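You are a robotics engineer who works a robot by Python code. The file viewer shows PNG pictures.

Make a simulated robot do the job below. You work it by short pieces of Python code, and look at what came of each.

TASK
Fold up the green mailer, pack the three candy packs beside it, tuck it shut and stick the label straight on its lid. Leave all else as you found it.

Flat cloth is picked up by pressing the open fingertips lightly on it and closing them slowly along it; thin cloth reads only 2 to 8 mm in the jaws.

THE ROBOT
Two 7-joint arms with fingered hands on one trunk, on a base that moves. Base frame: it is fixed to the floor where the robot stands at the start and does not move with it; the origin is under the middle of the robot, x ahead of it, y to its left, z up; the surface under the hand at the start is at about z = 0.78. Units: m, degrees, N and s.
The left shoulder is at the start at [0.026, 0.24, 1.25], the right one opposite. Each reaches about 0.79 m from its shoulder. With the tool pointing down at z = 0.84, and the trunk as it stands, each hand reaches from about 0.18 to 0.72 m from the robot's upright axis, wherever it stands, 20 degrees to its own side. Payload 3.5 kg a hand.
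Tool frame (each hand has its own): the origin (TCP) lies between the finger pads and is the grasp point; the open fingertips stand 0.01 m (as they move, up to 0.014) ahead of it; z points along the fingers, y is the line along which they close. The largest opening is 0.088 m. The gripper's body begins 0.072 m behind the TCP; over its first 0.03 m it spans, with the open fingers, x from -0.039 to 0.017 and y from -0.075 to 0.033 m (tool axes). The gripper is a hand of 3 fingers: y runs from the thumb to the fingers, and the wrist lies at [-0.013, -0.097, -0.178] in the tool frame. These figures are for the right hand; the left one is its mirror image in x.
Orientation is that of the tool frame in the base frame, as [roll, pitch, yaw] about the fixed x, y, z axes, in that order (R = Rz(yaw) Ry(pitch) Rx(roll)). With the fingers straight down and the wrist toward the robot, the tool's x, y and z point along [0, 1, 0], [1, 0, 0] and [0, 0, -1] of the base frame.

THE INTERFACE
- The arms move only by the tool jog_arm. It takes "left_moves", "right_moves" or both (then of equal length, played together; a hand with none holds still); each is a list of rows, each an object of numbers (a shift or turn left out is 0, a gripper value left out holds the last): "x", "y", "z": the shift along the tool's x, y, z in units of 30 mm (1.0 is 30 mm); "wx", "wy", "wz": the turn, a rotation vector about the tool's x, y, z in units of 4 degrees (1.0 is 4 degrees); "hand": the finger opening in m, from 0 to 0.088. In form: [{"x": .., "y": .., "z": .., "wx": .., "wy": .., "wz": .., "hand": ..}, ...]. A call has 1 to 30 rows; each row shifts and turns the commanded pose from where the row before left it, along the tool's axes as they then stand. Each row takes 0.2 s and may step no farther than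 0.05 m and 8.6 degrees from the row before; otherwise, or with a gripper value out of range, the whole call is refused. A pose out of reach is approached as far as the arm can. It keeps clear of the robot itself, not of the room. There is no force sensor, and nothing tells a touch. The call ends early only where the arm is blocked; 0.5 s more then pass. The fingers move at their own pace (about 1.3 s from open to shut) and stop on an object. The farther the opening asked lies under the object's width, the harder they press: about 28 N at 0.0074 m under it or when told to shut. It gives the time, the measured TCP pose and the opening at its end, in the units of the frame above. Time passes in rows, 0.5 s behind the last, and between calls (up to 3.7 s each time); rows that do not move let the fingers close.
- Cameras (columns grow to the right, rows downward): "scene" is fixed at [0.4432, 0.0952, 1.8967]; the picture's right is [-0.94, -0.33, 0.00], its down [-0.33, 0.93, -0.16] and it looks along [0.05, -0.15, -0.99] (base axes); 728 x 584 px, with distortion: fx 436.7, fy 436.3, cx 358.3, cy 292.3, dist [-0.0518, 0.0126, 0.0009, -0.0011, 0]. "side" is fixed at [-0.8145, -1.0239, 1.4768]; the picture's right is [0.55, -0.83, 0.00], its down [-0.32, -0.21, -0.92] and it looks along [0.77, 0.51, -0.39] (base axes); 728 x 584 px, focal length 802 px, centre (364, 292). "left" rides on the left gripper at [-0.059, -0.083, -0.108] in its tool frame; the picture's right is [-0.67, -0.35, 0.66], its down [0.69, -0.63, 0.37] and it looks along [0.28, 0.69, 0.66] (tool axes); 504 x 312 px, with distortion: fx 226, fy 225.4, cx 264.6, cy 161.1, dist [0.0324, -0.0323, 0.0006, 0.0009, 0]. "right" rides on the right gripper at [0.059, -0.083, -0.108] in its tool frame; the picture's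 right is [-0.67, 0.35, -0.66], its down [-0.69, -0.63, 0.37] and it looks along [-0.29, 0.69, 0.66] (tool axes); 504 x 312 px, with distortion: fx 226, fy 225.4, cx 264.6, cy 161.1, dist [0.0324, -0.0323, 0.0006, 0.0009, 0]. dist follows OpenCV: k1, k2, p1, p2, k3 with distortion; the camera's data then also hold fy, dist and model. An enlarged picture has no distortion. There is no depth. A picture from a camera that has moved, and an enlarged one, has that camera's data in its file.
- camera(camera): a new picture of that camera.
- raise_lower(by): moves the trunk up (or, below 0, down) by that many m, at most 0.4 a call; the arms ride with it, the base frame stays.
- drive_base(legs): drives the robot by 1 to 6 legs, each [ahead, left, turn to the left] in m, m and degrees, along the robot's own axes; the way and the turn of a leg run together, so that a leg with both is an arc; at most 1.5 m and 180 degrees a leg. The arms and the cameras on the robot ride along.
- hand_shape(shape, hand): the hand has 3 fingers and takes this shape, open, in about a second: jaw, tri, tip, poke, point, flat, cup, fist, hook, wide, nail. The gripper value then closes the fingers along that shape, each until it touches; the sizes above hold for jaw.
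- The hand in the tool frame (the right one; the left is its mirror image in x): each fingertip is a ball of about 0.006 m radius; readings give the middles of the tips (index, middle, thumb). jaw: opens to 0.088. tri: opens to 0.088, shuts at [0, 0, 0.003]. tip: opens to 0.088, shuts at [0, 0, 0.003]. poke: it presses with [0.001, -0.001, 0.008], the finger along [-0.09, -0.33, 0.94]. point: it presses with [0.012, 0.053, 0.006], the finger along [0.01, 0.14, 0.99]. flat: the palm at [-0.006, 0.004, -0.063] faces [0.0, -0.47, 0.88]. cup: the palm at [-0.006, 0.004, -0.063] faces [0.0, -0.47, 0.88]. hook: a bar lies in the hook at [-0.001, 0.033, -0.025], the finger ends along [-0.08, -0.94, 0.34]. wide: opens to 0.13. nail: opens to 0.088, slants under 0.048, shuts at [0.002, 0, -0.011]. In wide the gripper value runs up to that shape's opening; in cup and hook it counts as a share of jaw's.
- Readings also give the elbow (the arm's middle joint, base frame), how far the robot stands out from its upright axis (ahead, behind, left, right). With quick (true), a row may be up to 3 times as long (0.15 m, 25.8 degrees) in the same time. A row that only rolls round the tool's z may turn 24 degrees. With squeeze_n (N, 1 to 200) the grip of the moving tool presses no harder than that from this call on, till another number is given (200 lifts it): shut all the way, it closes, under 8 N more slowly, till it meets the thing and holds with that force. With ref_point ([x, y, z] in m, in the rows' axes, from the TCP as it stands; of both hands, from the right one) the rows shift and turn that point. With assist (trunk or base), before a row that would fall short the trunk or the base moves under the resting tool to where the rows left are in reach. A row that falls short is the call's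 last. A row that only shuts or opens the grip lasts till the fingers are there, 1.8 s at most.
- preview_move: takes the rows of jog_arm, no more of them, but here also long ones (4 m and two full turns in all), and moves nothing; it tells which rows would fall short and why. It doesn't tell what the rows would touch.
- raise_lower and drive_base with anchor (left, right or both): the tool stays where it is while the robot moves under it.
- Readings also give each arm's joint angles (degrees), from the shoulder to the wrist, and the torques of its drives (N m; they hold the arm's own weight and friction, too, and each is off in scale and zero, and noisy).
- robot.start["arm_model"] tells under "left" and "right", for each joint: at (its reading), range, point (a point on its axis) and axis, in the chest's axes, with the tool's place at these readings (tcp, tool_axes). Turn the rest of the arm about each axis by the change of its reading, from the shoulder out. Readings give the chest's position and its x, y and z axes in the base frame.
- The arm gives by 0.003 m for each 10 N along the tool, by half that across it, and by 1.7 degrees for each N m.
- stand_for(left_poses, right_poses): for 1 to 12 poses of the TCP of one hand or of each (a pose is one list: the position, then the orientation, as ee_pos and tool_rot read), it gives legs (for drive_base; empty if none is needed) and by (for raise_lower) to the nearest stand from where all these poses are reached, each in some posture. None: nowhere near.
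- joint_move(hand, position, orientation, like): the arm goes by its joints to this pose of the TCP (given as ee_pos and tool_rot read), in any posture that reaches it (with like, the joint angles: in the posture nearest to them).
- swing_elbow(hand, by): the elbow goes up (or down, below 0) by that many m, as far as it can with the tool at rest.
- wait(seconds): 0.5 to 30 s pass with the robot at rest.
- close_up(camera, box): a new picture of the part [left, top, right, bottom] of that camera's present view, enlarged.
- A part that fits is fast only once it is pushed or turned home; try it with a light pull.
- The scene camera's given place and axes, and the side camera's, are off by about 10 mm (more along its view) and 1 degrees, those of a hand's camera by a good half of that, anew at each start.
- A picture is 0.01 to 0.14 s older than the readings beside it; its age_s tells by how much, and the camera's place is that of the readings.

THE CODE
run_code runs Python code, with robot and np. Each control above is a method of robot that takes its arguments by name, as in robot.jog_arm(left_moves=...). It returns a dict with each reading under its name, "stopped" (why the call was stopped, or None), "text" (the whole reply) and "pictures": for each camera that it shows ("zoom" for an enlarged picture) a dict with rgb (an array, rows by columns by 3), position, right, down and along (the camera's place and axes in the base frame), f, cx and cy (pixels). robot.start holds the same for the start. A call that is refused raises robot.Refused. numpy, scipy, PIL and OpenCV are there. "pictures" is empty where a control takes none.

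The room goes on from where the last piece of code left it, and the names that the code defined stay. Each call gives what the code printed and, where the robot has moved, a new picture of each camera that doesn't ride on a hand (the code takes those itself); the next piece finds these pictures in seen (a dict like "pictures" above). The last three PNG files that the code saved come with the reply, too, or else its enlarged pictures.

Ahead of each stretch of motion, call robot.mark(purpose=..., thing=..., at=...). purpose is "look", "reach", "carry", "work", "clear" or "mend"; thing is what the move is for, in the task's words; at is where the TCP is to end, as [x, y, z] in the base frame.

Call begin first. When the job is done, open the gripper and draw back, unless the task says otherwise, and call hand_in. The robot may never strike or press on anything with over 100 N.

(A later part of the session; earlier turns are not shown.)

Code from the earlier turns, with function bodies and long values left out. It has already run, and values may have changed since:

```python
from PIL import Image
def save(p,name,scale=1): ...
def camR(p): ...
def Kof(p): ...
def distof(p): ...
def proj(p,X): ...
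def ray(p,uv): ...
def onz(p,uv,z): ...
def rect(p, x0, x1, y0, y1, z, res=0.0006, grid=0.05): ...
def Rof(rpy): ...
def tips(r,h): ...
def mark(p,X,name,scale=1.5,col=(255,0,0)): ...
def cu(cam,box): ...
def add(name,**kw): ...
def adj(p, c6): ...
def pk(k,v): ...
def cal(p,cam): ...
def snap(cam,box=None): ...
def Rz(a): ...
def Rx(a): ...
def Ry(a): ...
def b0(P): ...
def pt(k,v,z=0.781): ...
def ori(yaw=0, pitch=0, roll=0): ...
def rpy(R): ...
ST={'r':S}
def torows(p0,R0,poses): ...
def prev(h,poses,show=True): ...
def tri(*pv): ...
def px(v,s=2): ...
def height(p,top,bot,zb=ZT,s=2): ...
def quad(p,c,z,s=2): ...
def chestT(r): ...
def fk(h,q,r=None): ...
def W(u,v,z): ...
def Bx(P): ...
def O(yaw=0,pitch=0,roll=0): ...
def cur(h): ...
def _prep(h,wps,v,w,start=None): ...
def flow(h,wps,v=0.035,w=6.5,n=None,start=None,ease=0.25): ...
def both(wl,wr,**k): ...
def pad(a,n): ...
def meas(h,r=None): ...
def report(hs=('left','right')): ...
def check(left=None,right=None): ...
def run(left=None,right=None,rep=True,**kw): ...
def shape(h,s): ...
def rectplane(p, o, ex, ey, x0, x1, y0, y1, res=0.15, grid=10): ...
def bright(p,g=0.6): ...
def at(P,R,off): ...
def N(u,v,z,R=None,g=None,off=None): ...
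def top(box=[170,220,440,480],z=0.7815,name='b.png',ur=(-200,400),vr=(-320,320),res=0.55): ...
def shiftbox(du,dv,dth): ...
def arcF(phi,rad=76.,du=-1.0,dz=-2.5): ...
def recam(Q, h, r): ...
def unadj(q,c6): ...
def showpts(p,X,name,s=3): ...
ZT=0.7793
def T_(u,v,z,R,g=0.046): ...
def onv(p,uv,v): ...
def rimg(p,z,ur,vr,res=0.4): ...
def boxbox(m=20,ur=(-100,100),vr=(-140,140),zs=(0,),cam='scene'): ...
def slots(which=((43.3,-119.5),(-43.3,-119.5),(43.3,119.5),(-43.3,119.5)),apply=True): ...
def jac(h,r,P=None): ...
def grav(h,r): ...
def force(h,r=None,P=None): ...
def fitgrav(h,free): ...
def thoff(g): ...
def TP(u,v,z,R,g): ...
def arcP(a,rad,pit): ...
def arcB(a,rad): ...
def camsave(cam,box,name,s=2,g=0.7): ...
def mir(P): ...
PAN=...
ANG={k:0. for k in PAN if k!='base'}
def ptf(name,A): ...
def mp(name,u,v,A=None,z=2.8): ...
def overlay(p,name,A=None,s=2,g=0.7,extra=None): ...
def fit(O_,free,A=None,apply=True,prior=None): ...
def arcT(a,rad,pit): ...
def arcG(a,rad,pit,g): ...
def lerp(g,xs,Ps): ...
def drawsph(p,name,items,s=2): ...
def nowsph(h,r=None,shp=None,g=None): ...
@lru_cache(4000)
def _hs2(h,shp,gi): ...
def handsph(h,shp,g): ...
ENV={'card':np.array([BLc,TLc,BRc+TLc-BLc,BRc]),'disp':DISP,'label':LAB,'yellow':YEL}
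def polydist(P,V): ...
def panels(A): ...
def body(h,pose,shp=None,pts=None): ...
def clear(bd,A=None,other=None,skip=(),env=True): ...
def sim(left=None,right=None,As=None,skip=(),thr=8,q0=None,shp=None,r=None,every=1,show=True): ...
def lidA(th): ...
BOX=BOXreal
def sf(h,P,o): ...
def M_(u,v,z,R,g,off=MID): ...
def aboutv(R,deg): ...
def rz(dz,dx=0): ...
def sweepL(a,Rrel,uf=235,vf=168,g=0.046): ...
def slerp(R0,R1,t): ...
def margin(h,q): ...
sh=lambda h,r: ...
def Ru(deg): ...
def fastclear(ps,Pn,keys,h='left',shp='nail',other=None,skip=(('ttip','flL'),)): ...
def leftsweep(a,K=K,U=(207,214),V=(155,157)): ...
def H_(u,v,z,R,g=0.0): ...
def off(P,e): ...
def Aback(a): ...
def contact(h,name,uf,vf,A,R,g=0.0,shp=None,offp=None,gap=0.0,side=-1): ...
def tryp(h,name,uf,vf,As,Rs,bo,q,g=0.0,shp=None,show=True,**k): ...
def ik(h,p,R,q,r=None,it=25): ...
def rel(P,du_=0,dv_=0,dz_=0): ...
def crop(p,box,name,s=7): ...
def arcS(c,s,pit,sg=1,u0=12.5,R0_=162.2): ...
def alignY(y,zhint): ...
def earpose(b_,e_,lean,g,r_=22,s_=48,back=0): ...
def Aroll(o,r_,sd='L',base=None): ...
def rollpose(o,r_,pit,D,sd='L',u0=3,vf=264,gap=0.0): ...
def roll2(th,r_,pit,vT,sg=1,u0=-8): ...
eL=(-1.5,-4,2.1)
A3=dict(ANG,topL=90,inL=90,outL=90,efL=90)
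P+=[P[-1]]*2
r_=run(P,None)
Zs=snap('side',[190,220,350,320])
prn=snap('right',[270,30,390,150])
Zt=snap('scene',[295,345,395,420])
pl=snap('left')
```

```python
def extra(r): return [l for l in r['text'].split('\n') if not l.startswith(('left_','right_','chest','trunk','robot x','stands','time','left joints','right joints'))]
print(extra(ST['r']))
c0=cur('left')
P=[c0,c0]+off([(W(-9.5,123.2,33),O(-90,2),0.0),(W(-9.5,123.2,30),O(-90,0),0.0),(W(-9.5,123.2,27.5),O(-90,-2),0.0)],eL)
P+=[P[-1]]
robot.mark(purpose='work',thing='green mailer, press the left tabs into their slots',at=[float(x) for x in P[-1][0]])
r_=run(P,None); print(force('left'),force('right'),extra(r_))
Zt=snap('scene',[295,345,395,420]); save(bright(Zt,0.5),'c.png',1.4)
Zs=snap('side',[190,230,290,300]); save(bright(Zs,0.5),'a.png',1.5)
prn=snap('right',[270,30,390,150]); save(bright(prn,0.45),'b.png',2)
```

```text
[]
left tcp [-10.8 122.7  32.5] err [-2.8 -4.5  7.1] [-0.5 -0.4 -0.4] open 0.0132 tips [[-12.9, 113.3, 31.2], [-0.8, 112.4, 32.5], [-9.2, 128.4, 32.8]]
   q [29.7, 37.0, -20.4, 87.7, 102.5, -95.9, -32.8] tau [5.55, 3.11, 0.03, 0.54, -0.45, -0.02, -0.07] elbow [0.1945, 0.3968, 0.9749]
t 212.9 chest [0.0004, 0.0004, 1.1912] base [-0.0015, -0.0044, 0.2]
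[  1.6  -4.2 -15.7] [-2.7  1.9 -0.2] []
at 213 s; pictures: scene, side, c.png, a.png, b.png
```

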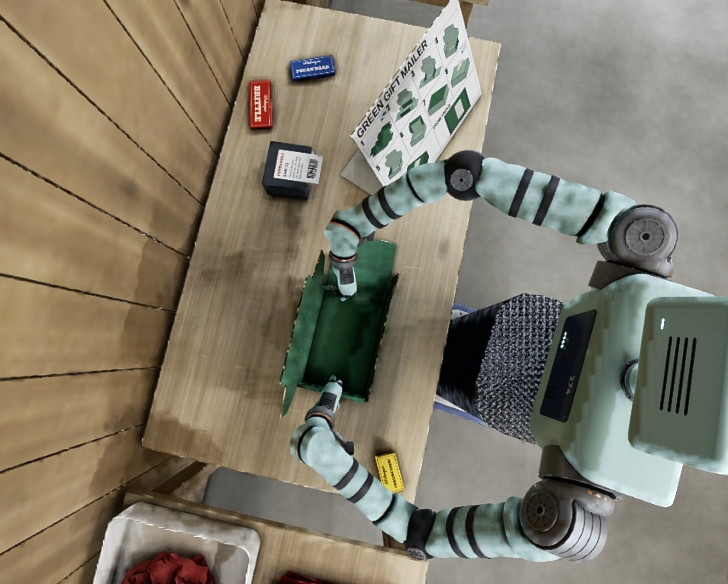

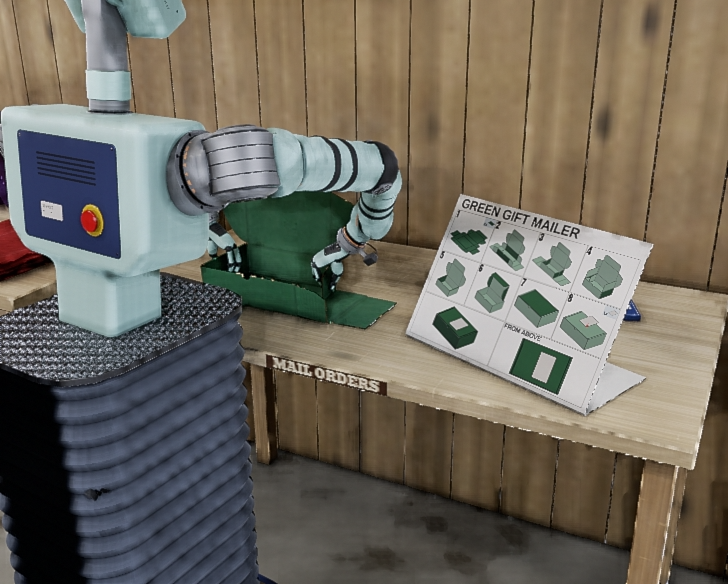

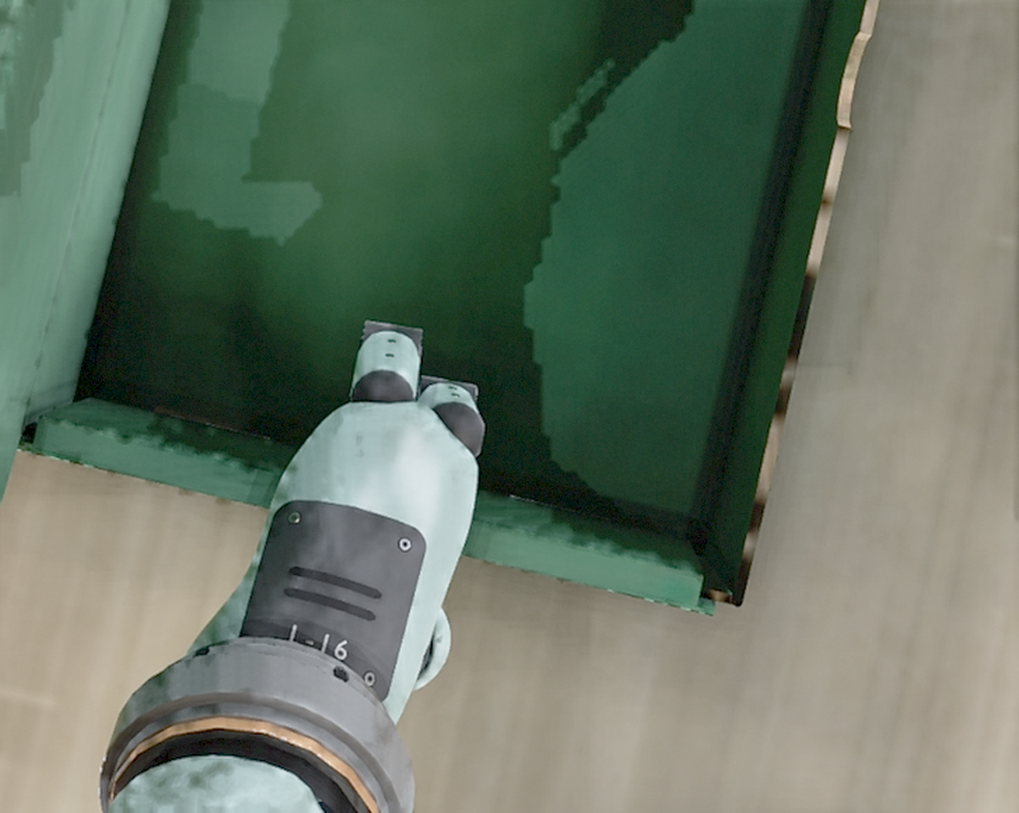

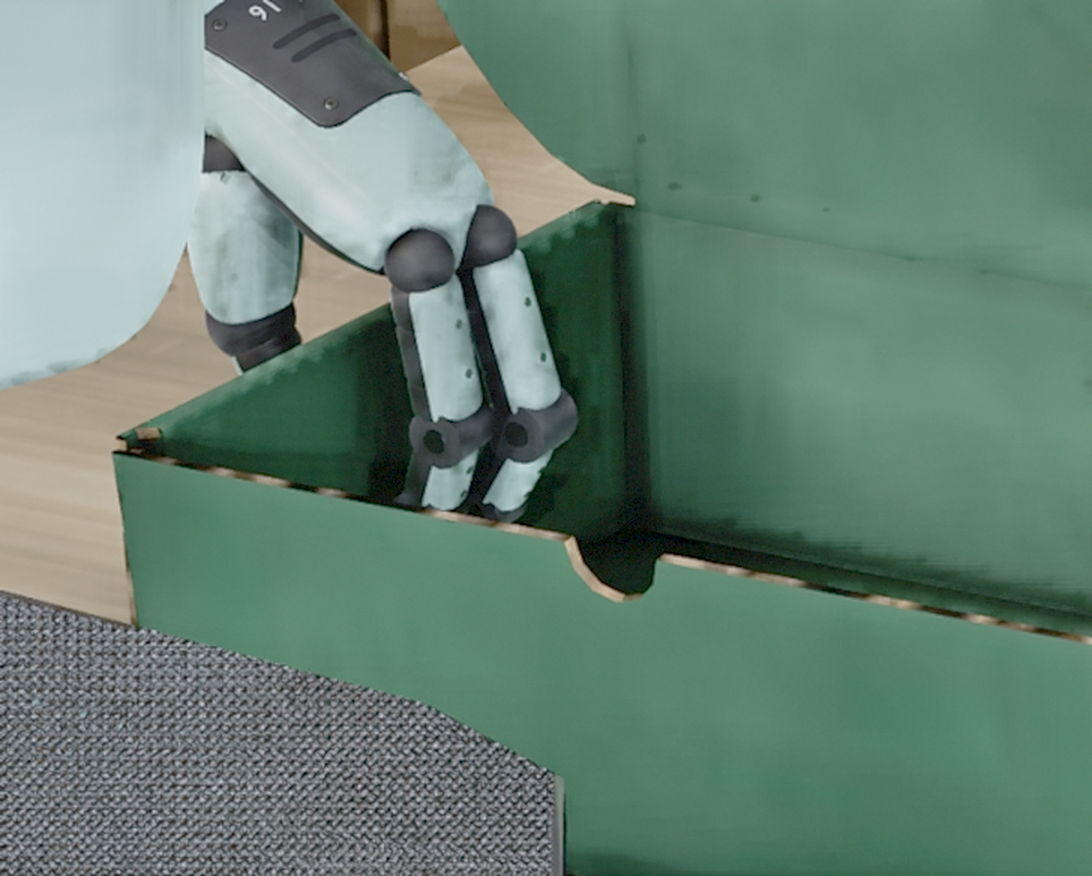

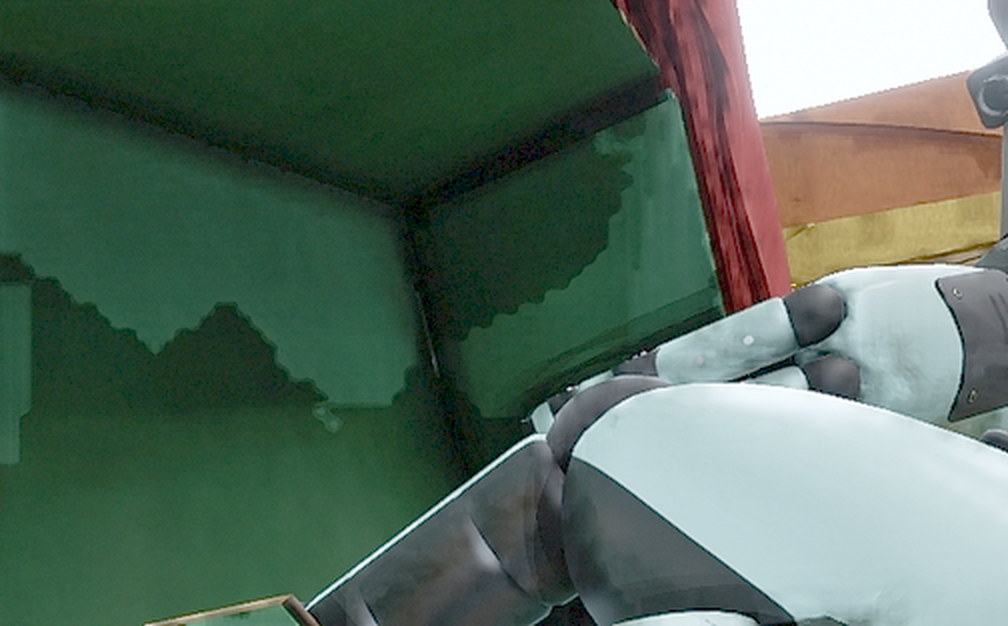

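```python
print(np.round(Bx(onz(Zt,px([(160,412),(265,437),(512,495),(610,519)],1.4),ZT+0.0035)),1))
print(np.round(Bx(onz(Zt,px([(18,448),(712,614),(40,420),(703,575),(742,604)],1.4),ZT+0.077)),1))
print(slots(which=((-43.3,-119.5),),apply=False))
Z2=snap('scene',[335,375,375,405]); im=Z2['rgb'].astype(float); im=np.clip((im/255)**0.45*255*1.3-60,0,255).astype(np.uint8); Image.fromarray(im).resize((1092,819),Image.LANCZOS).save('c.png')
Z3=snap('right',[305,55,345,95]); im=Z3['rgb'].astype(float); im=np.clip((im/255)**0.5*255*2-60,0,255).astype(np.uint8); Image.fromarray(im).resize((800,800),Image.LANCZOS).save('b.png')
pl=snap('left'); overlay(pl,'a.png',dict(A3,dv=-2,du=1),s=2.2)
```

```text
[[ 59.3 117.5   3.5]
 [ 32.5 117.4   3.5]
 [-30.4 117.1   3.5]
 [-55.3 117.2   3.5]]
[[ 82.7 126.1  77. ]
 [-82.3 125.9  77. ]
 [ 79.3 118.8  77. ]
 [-78.3 117.8  77. ]
 [-88.5 122.1  77. ]]
(-43.3, -119.5) [ -46.1 -116.2] 40.8 15.2 False
None
at 213 s; pictures: c.png, b.png, a.png
```

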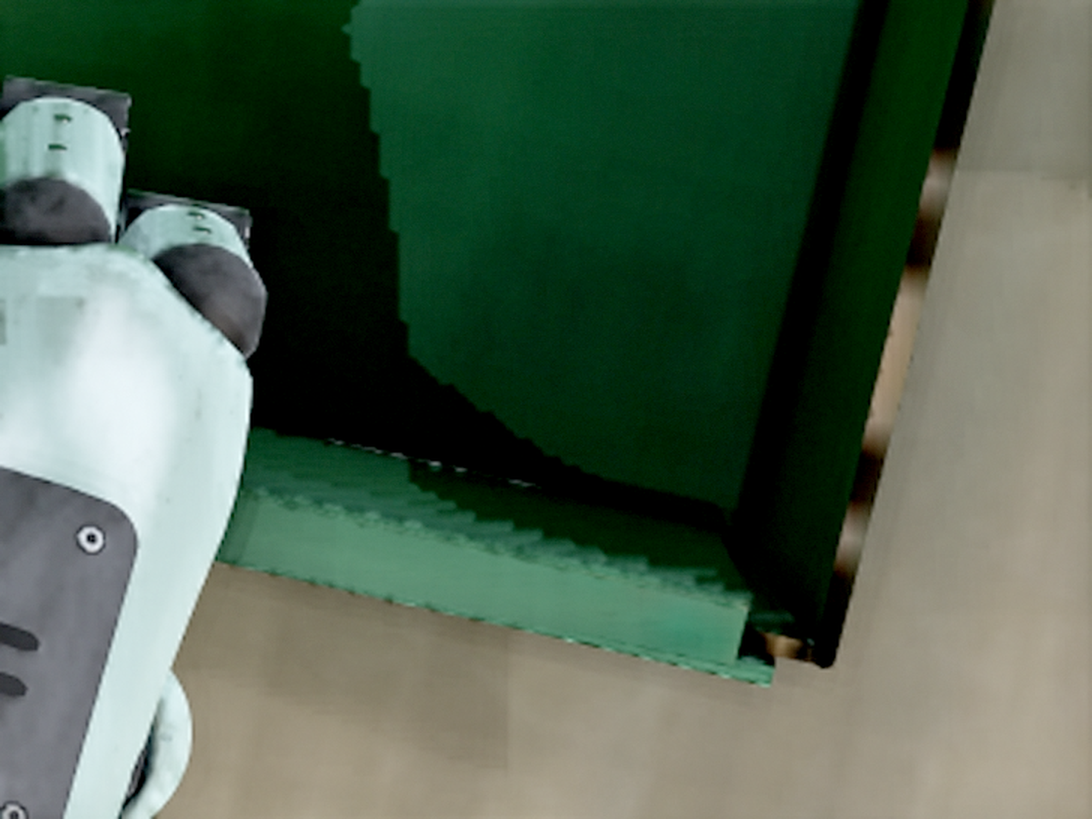

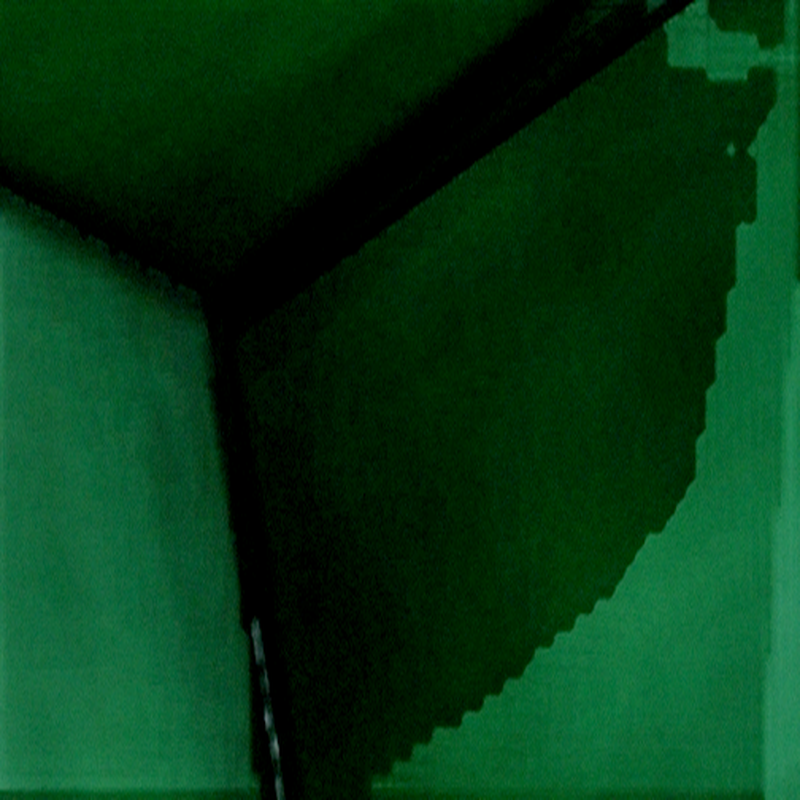

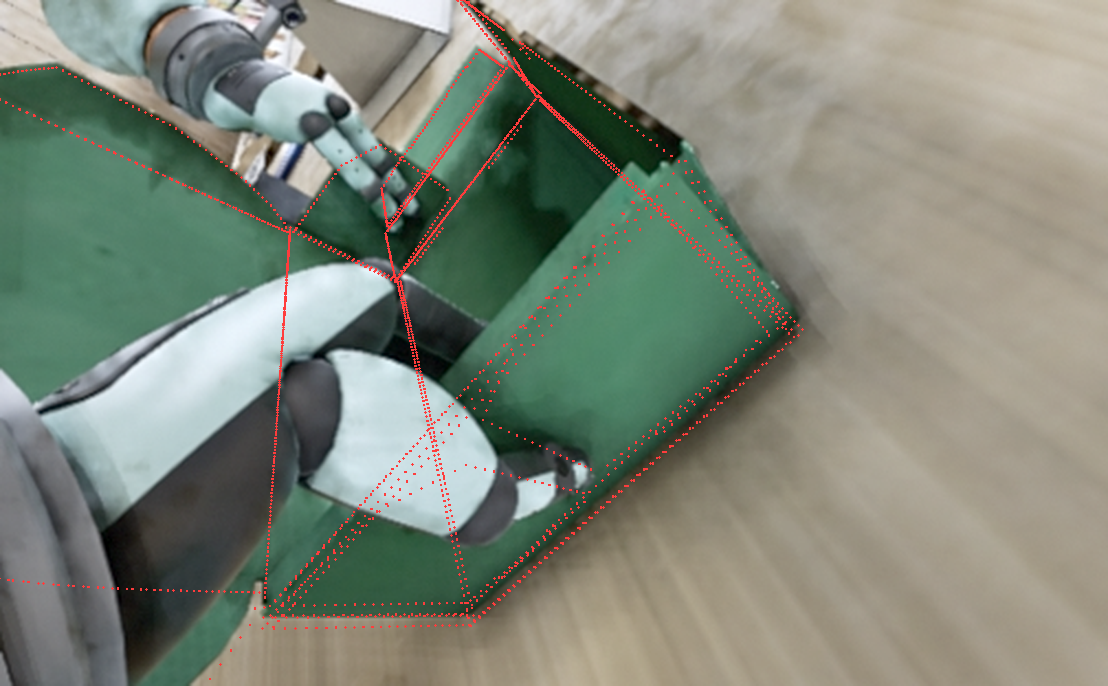

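```python
P=off([(W(-6,123.5,30),O(-90,0),0.014),(W(-5,126,27),O(-90,0),0.022),(W(-5,128.5,23),O(-90,0),0.025),(W(-5,129,19),O(-90,0),0.025),(W(-5,129,16),O(-90,0),0.025)],eL)
P+=[P[-1]]
robot.mark(purpose='work',thing='green mailer, press the left wall top down',at=[float(x) for x in P[-1][0]])
r_=run(P,None); print(force('left'),force('right'),extra(r_))
def enh(p,name,g=0.5,k=1.6,s=1.5):
    im=np.clip((p['rgb']/255.)**g*255*k-50,0,255).astype(np.uint8); Image.fromarray(im).resize((int(im.shape[1]*s),int(im.shape[0]*s)),Image.LANCZOS).save(name)
Z2=snap('scene',[295,360,385,410]); enh(Z2,'c.png',0.45,1.3)
Z3=snap('right',[300,50,370,110]); enh(Z3,'b.png',0.5,1.9,2.2)
Zs=snap('side',[190,230,290,300]); save(bright(Zs,0.5),'a.png',1.5)
```

```text
left tcp [ -5.4 129.   15.2] err [-1.9 -4.   1.3] [-0.   0.1 -0.2] open 0.0238 tips [[-9.9, 111.4, 11.8], [3.5, 110.7, 12.1], [-5.5, 146.6, 12.7]]
   q [29.0, 35.8, -19.4, 83.4, 102.9, -94.5, -37.9] tau [10.85, 5.06, 3.69, 3.73, 0.38, 0.2, 0.04] elbow [0.1925, 0.3911, 0.9742]
t 214.6 chest [0.0025, -0.0, 1.1913] base [-0.0015, -0.0044, 0.2]
[-0.1 -0.1 -0.2] [-0.1 -0.3  0.7] []
at 215 s; pictures: scene, side, c.png, b.png, a.png
```

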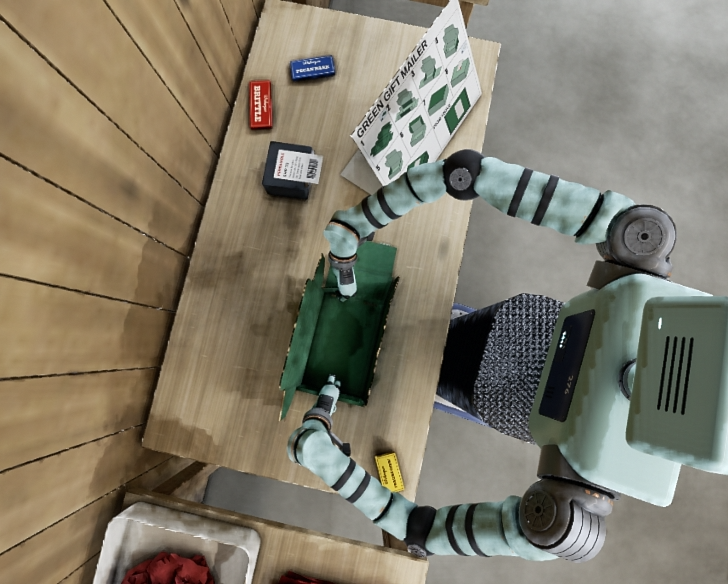

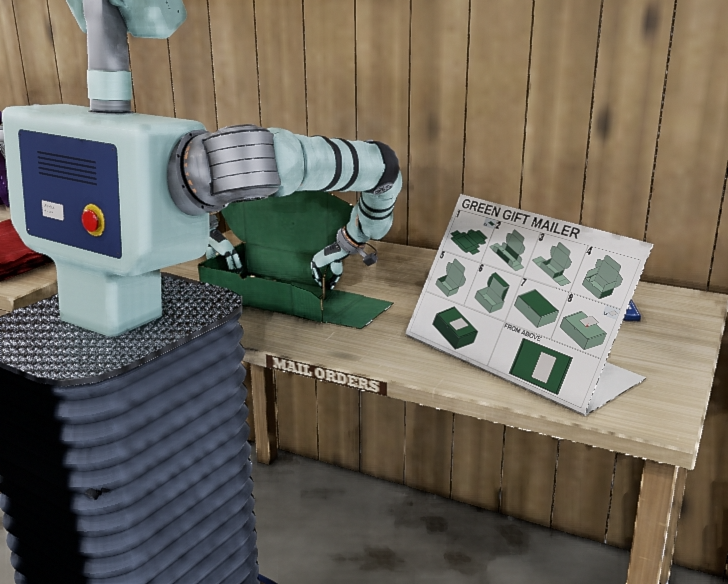

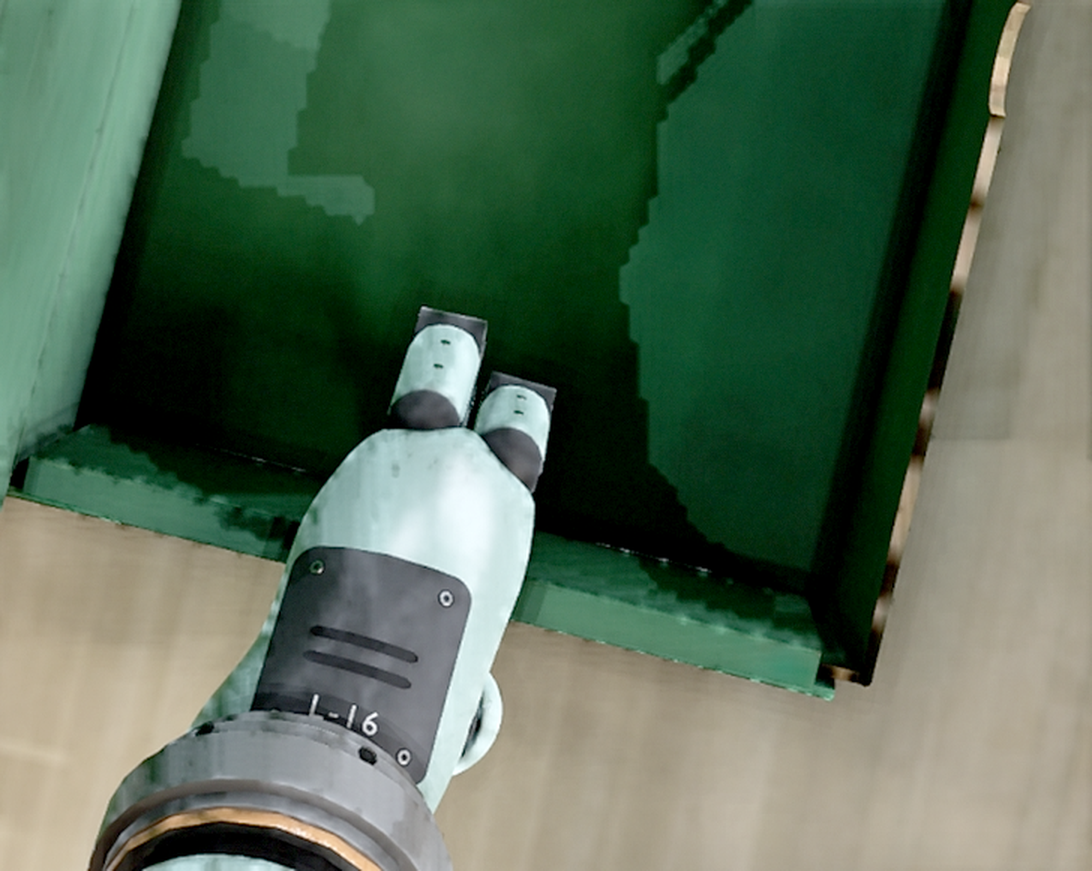

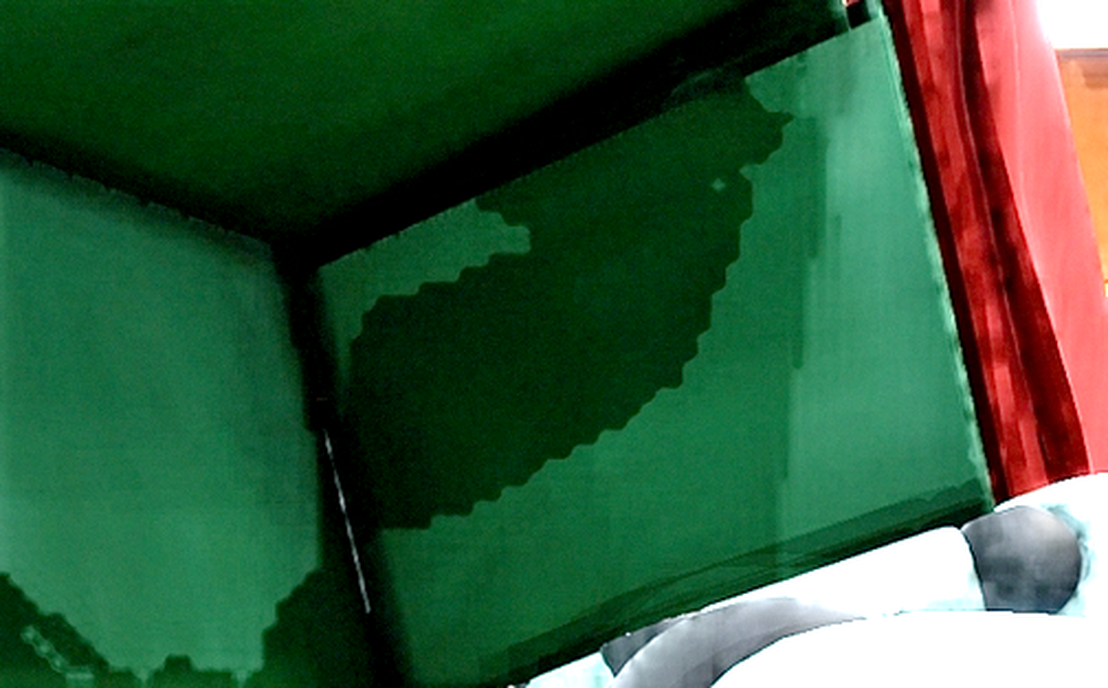

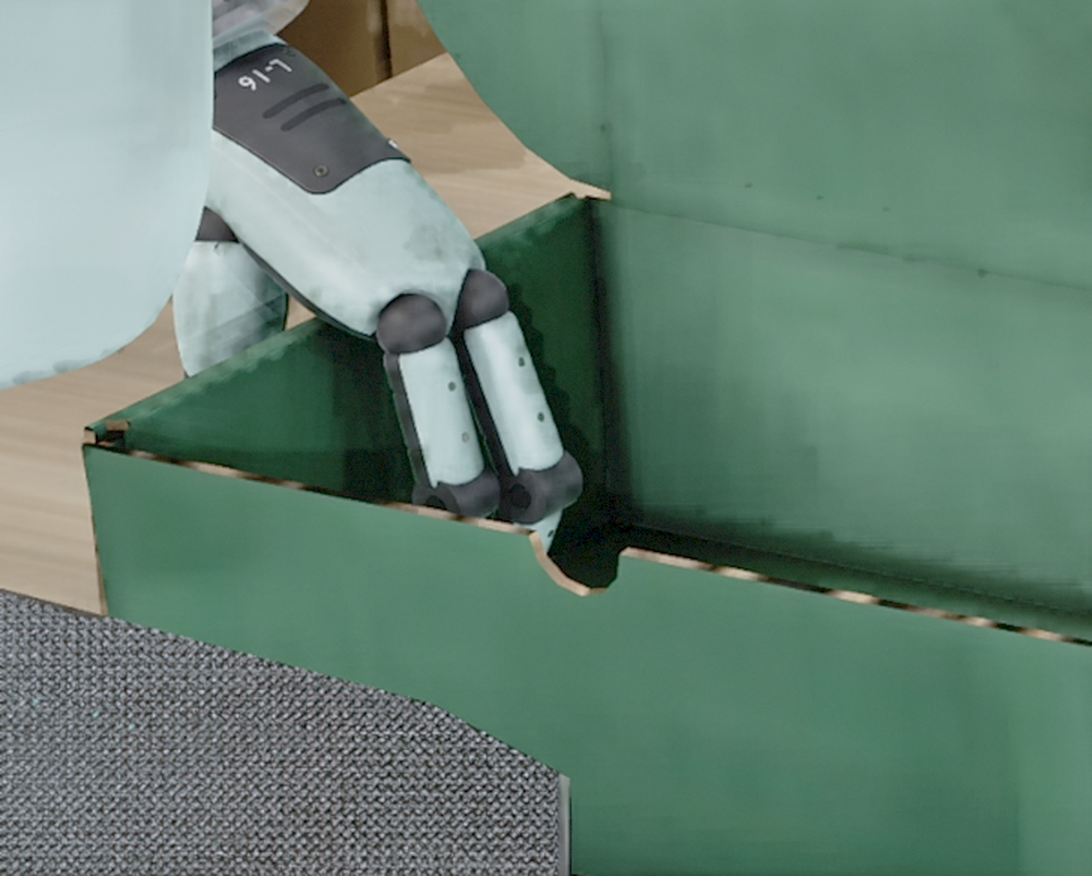

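```python
Zt=snap('scene',[270,230,430,430]); 
A3=dict(ANG,topL=88,inL=92,outL=90,efL=90,ebL=90,du=1,dv=6)
overlay(Zt,'c.png',A3,s=1.6,g=0.55)
B0=dict(BOX)
for cx,cy,th in[(0.48,0.09,5),(0.48,0.15,0),(0.48,0.18,0),(0.48,0.14,-8),(0.47,0.17,-5)]:
    BOX['c']=np.array([cx,cy,ZT]); BOX['th']=th; q=np.array(ST['r']['right_joint angles'],float); out=[]
    for k in[(0.5,-3,7),(7.6,6.3,24),(19,11.3,32),(40,17.6,29)]:
        ps=arcS(*k,sg=-1); q,e,pts=ik('right',ps[0],ps[1],q,it=80); c=[x for x in clear(body('right',ps,'nail',pts),None) if x[2]=='card'][0]
        out.append((c[:2],round(e*1000)))
    print((cx,cy,th),out,np.round(q))
BOX.update(B0); print(BOX)
```

```text
(0.48, 0.09, 5) [((-22.8, 'wrist'), 0), ((-41.8, 'wrist'), 0), ((-45.1, 'wrist'), 0), ((-4.2, 'wrist'), 0)] [  77.   48. -101.   66.  -15.   65.   45.]
(0.48, 0.15, 0) [((38.0, 'wrist'), 0), ((6.2, 'wrist'), 0), ((6.4, 'wrist'), 0), ((55.7, 'wrist'), 0)] [ 75.  48. -96.  78. -12.  45.  55.]
(0.48, 0.18, 0) [((65.6, 'wrist'), 0), ((32.6, 'wrist'), 0), ((31.5, 'wrist'), 0), ((81.1, 'wrist'), 0)] [ 75.  44. -95.  77. -12.  42.  58.]
(0.48, 0.14, -8) [((57.6, 'wrist'), 0), ((39.2, 'wrist'), 0), ((42.9, 'wrist'), 0), ((80.1, 'wrist'), 0)] [ 69.  56. -91.  93. -11.  28.  62.]
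(0.47, 0.17, -5) [((72.1, 'wrist'), 0), ((45.6, 'wrist'), 0), ((47.3, 'wrist'), 0), ((92.5, 'wrist'), 0)] [ 71.  51. -92.  90. -12.  29.  63.]
{'c': array([0.48468379, 0.08719174, 0.7793    ]), 'th': np.float64(5.63939006984997)}
at 215 s; pictures: c.png
```

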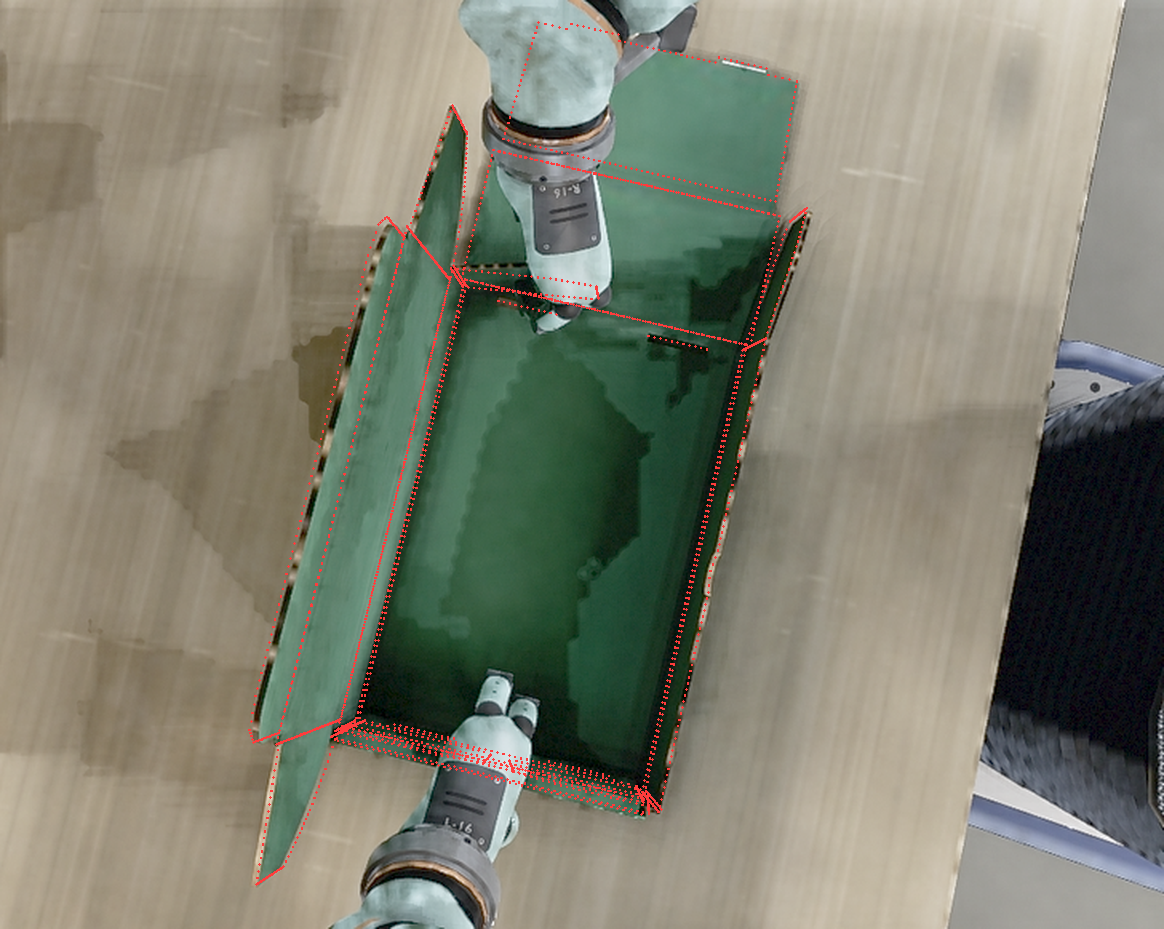

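```python
import inspect
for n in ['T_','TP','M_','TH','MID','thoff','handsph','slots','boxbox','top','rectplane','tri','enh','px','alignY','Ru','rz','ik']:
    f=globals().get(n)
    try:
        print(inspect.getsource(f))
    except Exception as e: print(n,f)
shiftbox(1,6,0); ANG.update(outL=90,topL=88,inL=92,efL=90,ebL=90,ebR=75)
p=snap('scene',boxbox() if callable(boxbox) else boxbox); overlay(p,'a.png',s=1.5)
p2=snap('side'); overlay(p2,'b.png',s=1.5)
report()
```

```text
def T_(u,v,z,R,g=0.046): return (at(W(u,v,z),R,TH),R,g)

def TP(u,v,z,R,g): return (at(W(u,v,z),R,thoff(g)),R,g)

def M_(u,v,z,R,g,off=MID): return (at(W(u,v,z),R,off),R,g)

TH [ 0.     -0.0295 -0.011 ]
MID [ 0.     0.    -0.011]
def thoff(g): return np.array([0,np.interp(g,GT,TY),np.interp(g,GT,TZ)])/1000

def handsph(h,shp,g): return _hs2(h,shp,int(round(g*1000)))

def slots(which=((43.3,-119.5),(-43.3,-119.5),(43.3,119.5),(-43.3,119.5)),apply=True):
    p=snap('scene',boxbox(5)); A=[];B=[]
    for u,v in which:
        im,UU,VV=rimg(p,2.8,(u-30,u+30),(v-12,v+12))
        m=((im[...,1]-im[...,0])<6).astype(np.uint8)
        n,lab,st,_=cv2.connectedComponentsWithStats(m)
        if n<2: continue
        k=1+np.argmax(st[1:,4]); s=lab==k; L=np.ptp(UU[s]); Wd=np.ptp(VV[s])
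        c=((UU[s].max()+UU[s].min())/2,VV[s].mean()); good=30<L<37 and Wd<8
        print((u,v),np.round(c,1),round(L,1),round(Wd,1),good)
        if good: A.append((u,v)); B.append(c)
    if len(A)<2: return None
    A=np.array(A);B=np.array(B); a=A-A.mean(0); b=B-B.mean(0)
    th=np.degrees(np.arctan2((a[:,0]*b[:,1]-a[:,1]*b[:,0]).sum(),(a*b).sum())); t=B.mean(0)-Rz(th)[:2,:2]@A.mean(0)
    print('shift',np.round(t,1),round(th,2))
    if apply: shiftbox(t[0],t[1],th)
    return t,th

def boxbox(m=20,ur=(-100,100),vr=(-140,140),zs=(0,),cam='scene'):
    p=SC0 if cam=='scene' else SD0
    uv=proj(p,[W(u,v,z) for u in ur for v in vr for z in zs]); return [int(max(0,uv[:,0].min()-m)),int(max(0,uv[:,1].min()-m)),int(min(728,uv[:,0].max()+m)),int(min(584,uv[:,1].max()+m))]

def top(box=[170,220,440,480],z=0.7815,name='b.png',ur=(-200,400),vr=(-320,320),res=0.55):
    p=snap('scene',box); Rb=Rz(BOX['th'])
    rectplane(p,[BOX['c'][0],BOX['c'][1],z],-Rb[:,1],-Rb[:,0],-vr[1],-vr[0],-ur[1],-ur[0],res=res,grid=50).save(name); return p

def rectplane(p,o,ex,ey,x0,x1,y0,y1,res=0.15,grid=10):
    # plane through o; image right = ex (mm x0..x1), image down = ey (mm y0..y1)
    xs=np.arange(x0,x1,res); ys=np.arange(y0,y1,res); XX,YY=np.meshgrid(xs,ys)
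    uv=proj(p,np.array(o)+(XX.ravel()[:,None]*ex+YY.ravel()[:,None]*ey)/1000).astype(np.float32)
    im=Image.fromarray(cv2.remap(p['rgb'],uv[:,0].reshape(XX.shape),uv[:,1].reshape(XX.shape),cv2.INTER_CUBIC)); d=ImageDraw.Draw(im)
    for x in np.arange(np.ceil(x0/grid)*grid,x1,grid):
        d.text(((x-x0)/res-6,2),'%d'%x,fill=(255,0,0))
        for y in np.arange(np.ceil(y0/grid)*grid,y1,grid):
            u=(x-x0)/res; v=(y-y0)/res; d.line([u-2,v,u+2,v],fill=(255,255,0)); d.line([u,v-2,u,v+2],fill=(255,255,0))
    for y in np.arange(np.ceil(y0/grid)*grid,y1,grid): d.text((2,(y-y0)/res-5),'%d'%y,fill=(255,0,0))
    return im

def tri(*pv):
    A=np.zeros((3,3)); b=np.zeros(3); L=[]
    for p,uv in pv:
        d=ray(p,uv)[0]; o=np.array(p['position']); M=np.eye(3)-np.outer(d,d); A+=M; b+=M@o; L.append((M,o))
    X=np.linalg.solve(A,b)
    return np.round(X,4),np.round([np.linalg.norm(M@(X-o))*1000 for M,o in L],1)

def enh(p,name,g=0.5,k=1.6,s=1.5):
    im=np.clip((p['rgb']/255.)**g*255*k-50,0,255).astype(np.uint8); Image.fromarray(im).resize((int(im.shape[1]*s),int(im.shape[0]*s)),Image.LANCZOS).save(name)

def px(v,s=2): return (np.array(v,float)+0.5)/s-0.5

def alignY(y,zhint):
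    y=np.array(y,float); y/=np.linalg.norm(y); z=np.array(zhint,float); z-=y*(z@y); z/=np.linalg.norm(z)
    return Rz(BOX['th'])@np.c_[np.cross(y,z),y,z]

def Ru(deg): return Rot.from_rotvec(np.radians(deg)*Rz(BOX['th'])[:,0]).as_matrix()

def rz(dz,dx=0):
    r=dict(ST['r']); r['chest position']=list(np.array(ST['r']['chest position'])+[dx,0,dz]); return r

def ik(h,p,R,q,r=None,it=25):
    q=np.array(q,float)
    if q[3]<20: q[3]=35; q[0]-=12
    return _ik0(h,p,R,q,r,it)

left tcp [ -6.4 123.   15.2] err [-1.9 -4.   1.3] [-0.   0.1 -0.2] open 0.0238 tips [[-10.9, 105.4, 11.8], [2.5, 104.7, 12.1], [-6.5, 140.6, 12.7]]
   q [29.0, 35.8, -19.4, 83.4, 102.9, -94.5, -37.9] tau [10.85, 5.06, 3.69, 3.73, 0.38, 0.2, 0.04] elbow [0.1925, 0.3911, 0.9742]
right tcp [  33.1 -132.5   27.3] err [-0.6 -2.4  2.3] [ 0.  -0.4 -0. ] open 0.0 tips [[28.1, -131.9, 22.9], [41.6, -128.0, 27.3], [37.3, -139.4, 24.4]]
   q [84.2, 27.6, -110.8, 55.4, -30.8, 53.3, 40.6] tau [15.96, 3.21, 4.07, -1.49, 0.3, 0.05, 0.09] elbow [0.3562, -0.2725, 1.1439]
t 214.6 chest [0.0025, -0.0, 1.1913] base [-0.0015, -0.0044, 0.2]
at 215 s; pictures: a.png, b.png
```

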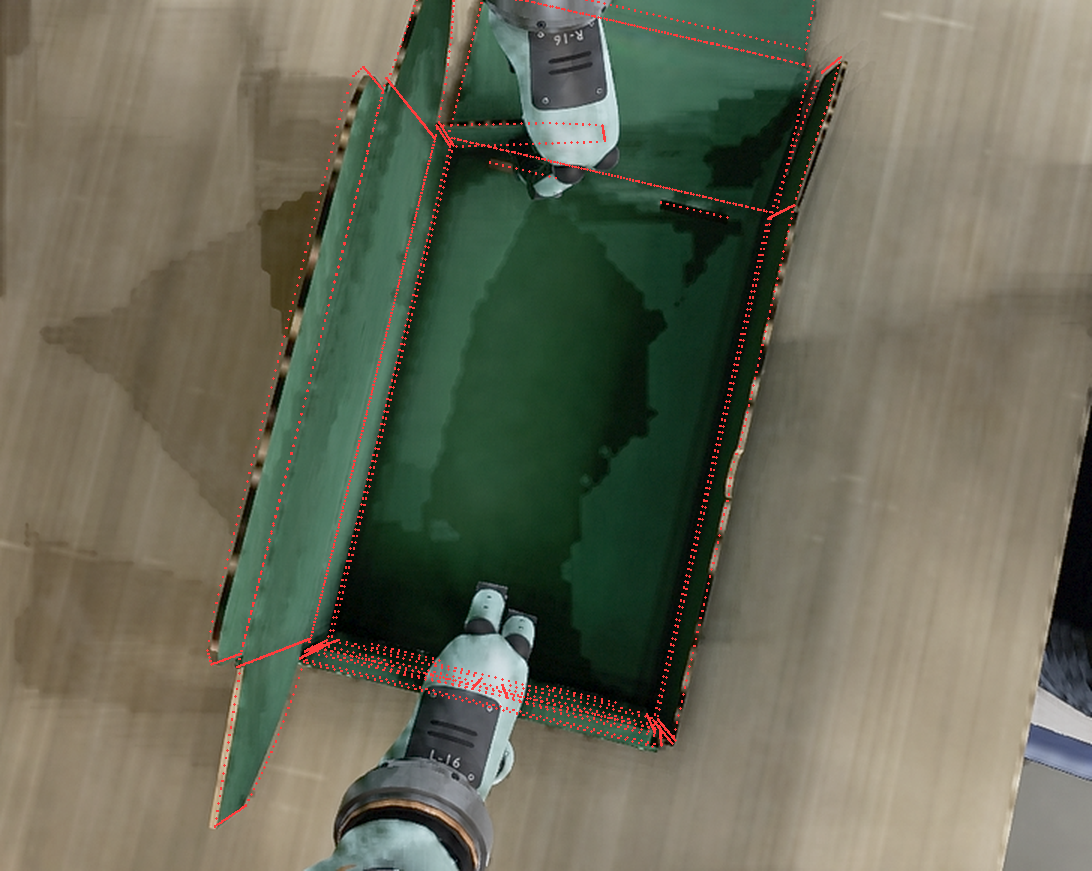

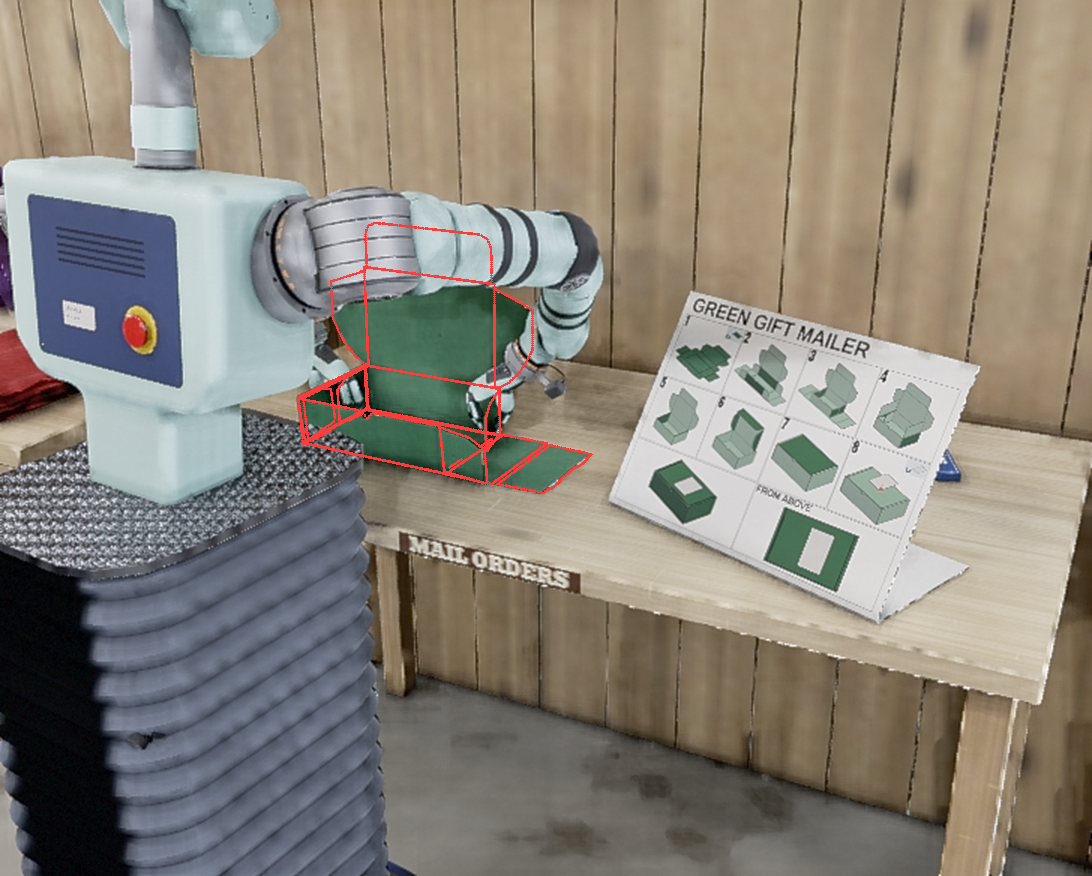

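```python
def carry(P,c1,th1,s):
    c0=BOX['c']; c=c0+(np.r_[c1,c0[2]]-c0)*s; R=Rz((th1-BOX['th'])*s)
    return (c+R@(P[0]-c0),R@P[1],P[2])
C1,TH1=(0.47,0.17),-5.0
L0=cur('left'); L0=(L0[0],L0[1],0.006); R0=cur('right')
ss=[(1-np.cos(np.pi*i/8))/2 for i in range(1,9)]
Lp=[L0,L0]+[carry(L0,C1,TH1,s) for s in ss]; Rp_=[R0,R0]+[carry(R0,C1,TH1,s) for s in ss]
print(check(Lp,Rp_))
q=sim(Lp,Rp_,As=None,skip=[('l','*',k) for k in PAN]+[('r','*',k) for k in PAN])
print(Lp[-1][0],Rp_[-1][0])
print(ENV.keys())
```

```text
True
0  L mtip/table:4
1  L mtip/table:4
2  L mtip/table:4
3  L mtip/table:4
4  L mtip/table:4
5  L mtip/table:4
6  L mtip/table:4
7  L mtip/table:4
8  L mtip/table:4
9  L mtip/table:4
{'left': [34.0, 40.0, -17.0, 67.0, 115.0, -106.0, -55.0], 'right': [88.0, 23.0, -114.0, 69.0, -25.0, 28.0, 64.0]}
[0.4765859  0.29690893 0.7932    ] [0.49215346 0.03753179 0.80431491]
dict_keys(['card', 'disp', 'label', 'yellow', 'disp0', 'disp1', 'disp2', 'disp3'])
at 215 s; pictures: scene, side
```

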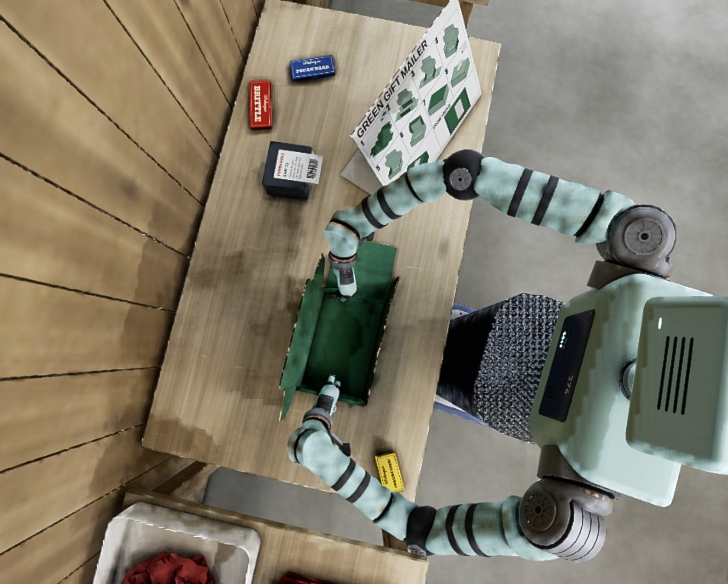

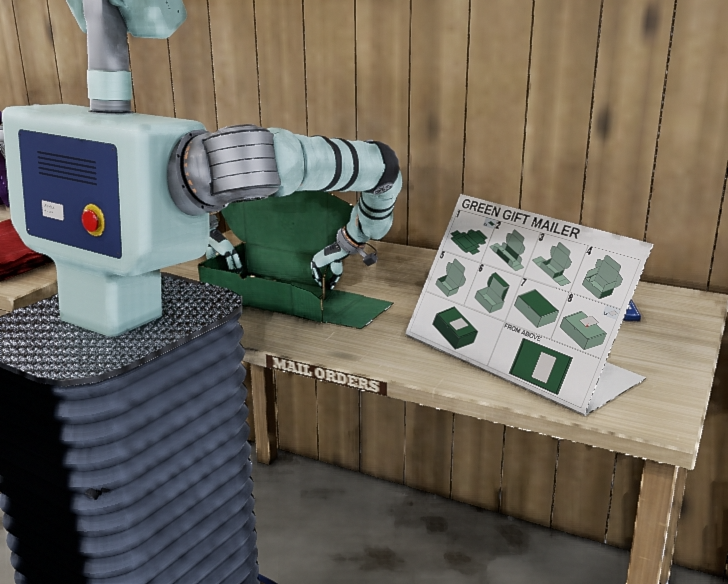

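```python
robot.mark(purpose='carry',thing='green mailer',at=Lp[-1][0].tolist())
r=run(Lp,Rp_,rep=False)
BOX['c']=np.r_[C1,BOX['c'][2]]; BOX['th']=TH1
report()
p=snap('scene',boxbox(30,vr=(-290,140))); overlay(p,'a.png',s=1.5)
slots(((43.3,-119.5),(-43.3,-119.5)),apply=False)
print([ (j['range']) for j in robot.start['arm_model']['left']['joints']] if 'joints' in robot.start['arm_model']['left'] else robot.start['arm_model']['left'])
```

```text
left tcp [ -5.2 123.1  15.1] err [-0.7 -3.9  1.2] [-0.3  0.3  0.2] open 0.0081 tips [[-10.0, 114.9, 11.4], [3.7, 115.1, 13.0], [-5.5, 132.9, 13.5]]
   q [33.3, 40.6, -17.6, 69.3, 115.9, -105.7, -53.9] tau [12.28, 6.38, 3.6, 3.88, 0.7, 0.44, 0.03] elbow [0.2102, 0.4114, 0.9961]
right tcp [  32.1 -131.9   27.8] err [-1.5 -1.9  2.8] [ 0.1 -0.2 -0. ] open 0.0 tips [[27.1, -131.4, 23.4], [40.9, -127.0, 25.8], [36.0, -138.5, 25.9]]
   q [88.8, 24.7, -113.9, 70.8, -24.8, 26.9, 64.6] tau [14.44, 2.83, 4.98, -0.8, 0.21, 0.04, 0.05] elbow [0.359, -0.2531, 1.1623]
t 217.7 chest [0.0025, 0.0004, 1.1913] base [-0.0015, -0.0044, 0.2]
(43.3, -119.5) [  53.1 -120.3] 40.4 19.6 False
(-43.3, -119.5) [ -44.1 -116.7] 32.8 4.4 True
{'at': [5.75, 41.21, 2.72, 128.63, 68.3, -107.71, 58.34], 'range': [[-66.0, 170.0], [-23.0, 147.0], [-147.0, 147.0], [2.0, 144.0], [-164.0, 164.0], [-164.0, 164.0], [-172.0, 172.0]], 'point': [[0.0381, 0.1716, 0.0013], [0.0401, 0.239, 0.0015], [0.0484, 0.2985, -0.066], [0.0966, 0.4374, -0.2198], [0.1821, 0.4152, -0.1825], [0.3215, 0.3362, -0.0723], [0.3567, 0.3363, -0.1146]], 'axis': [[0.0005, -0.955, -0.2966], [0.9948, -0.0297, 0.0972], [-0.0926, -0.6583, 0.747], [0.089, -0.7527, -0.6523], [-0.7169, 0.4062, -0.5666], [-0.8864, -0.4546, -0.0872], [-0.6393, -0.0012, 0.769]], 'slides': [False, False, False, False, False, False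, False], 'tcp': [0.4268, 0.3238, -0.2453], 'tool_axes': [[-0.0003, 1.0, 0.0013], [0.9989, 0.0003, 0.0477], [0.0477, 0.0014, -0.9989]]}
at 218 s; pictures: scene, side, a.png
```

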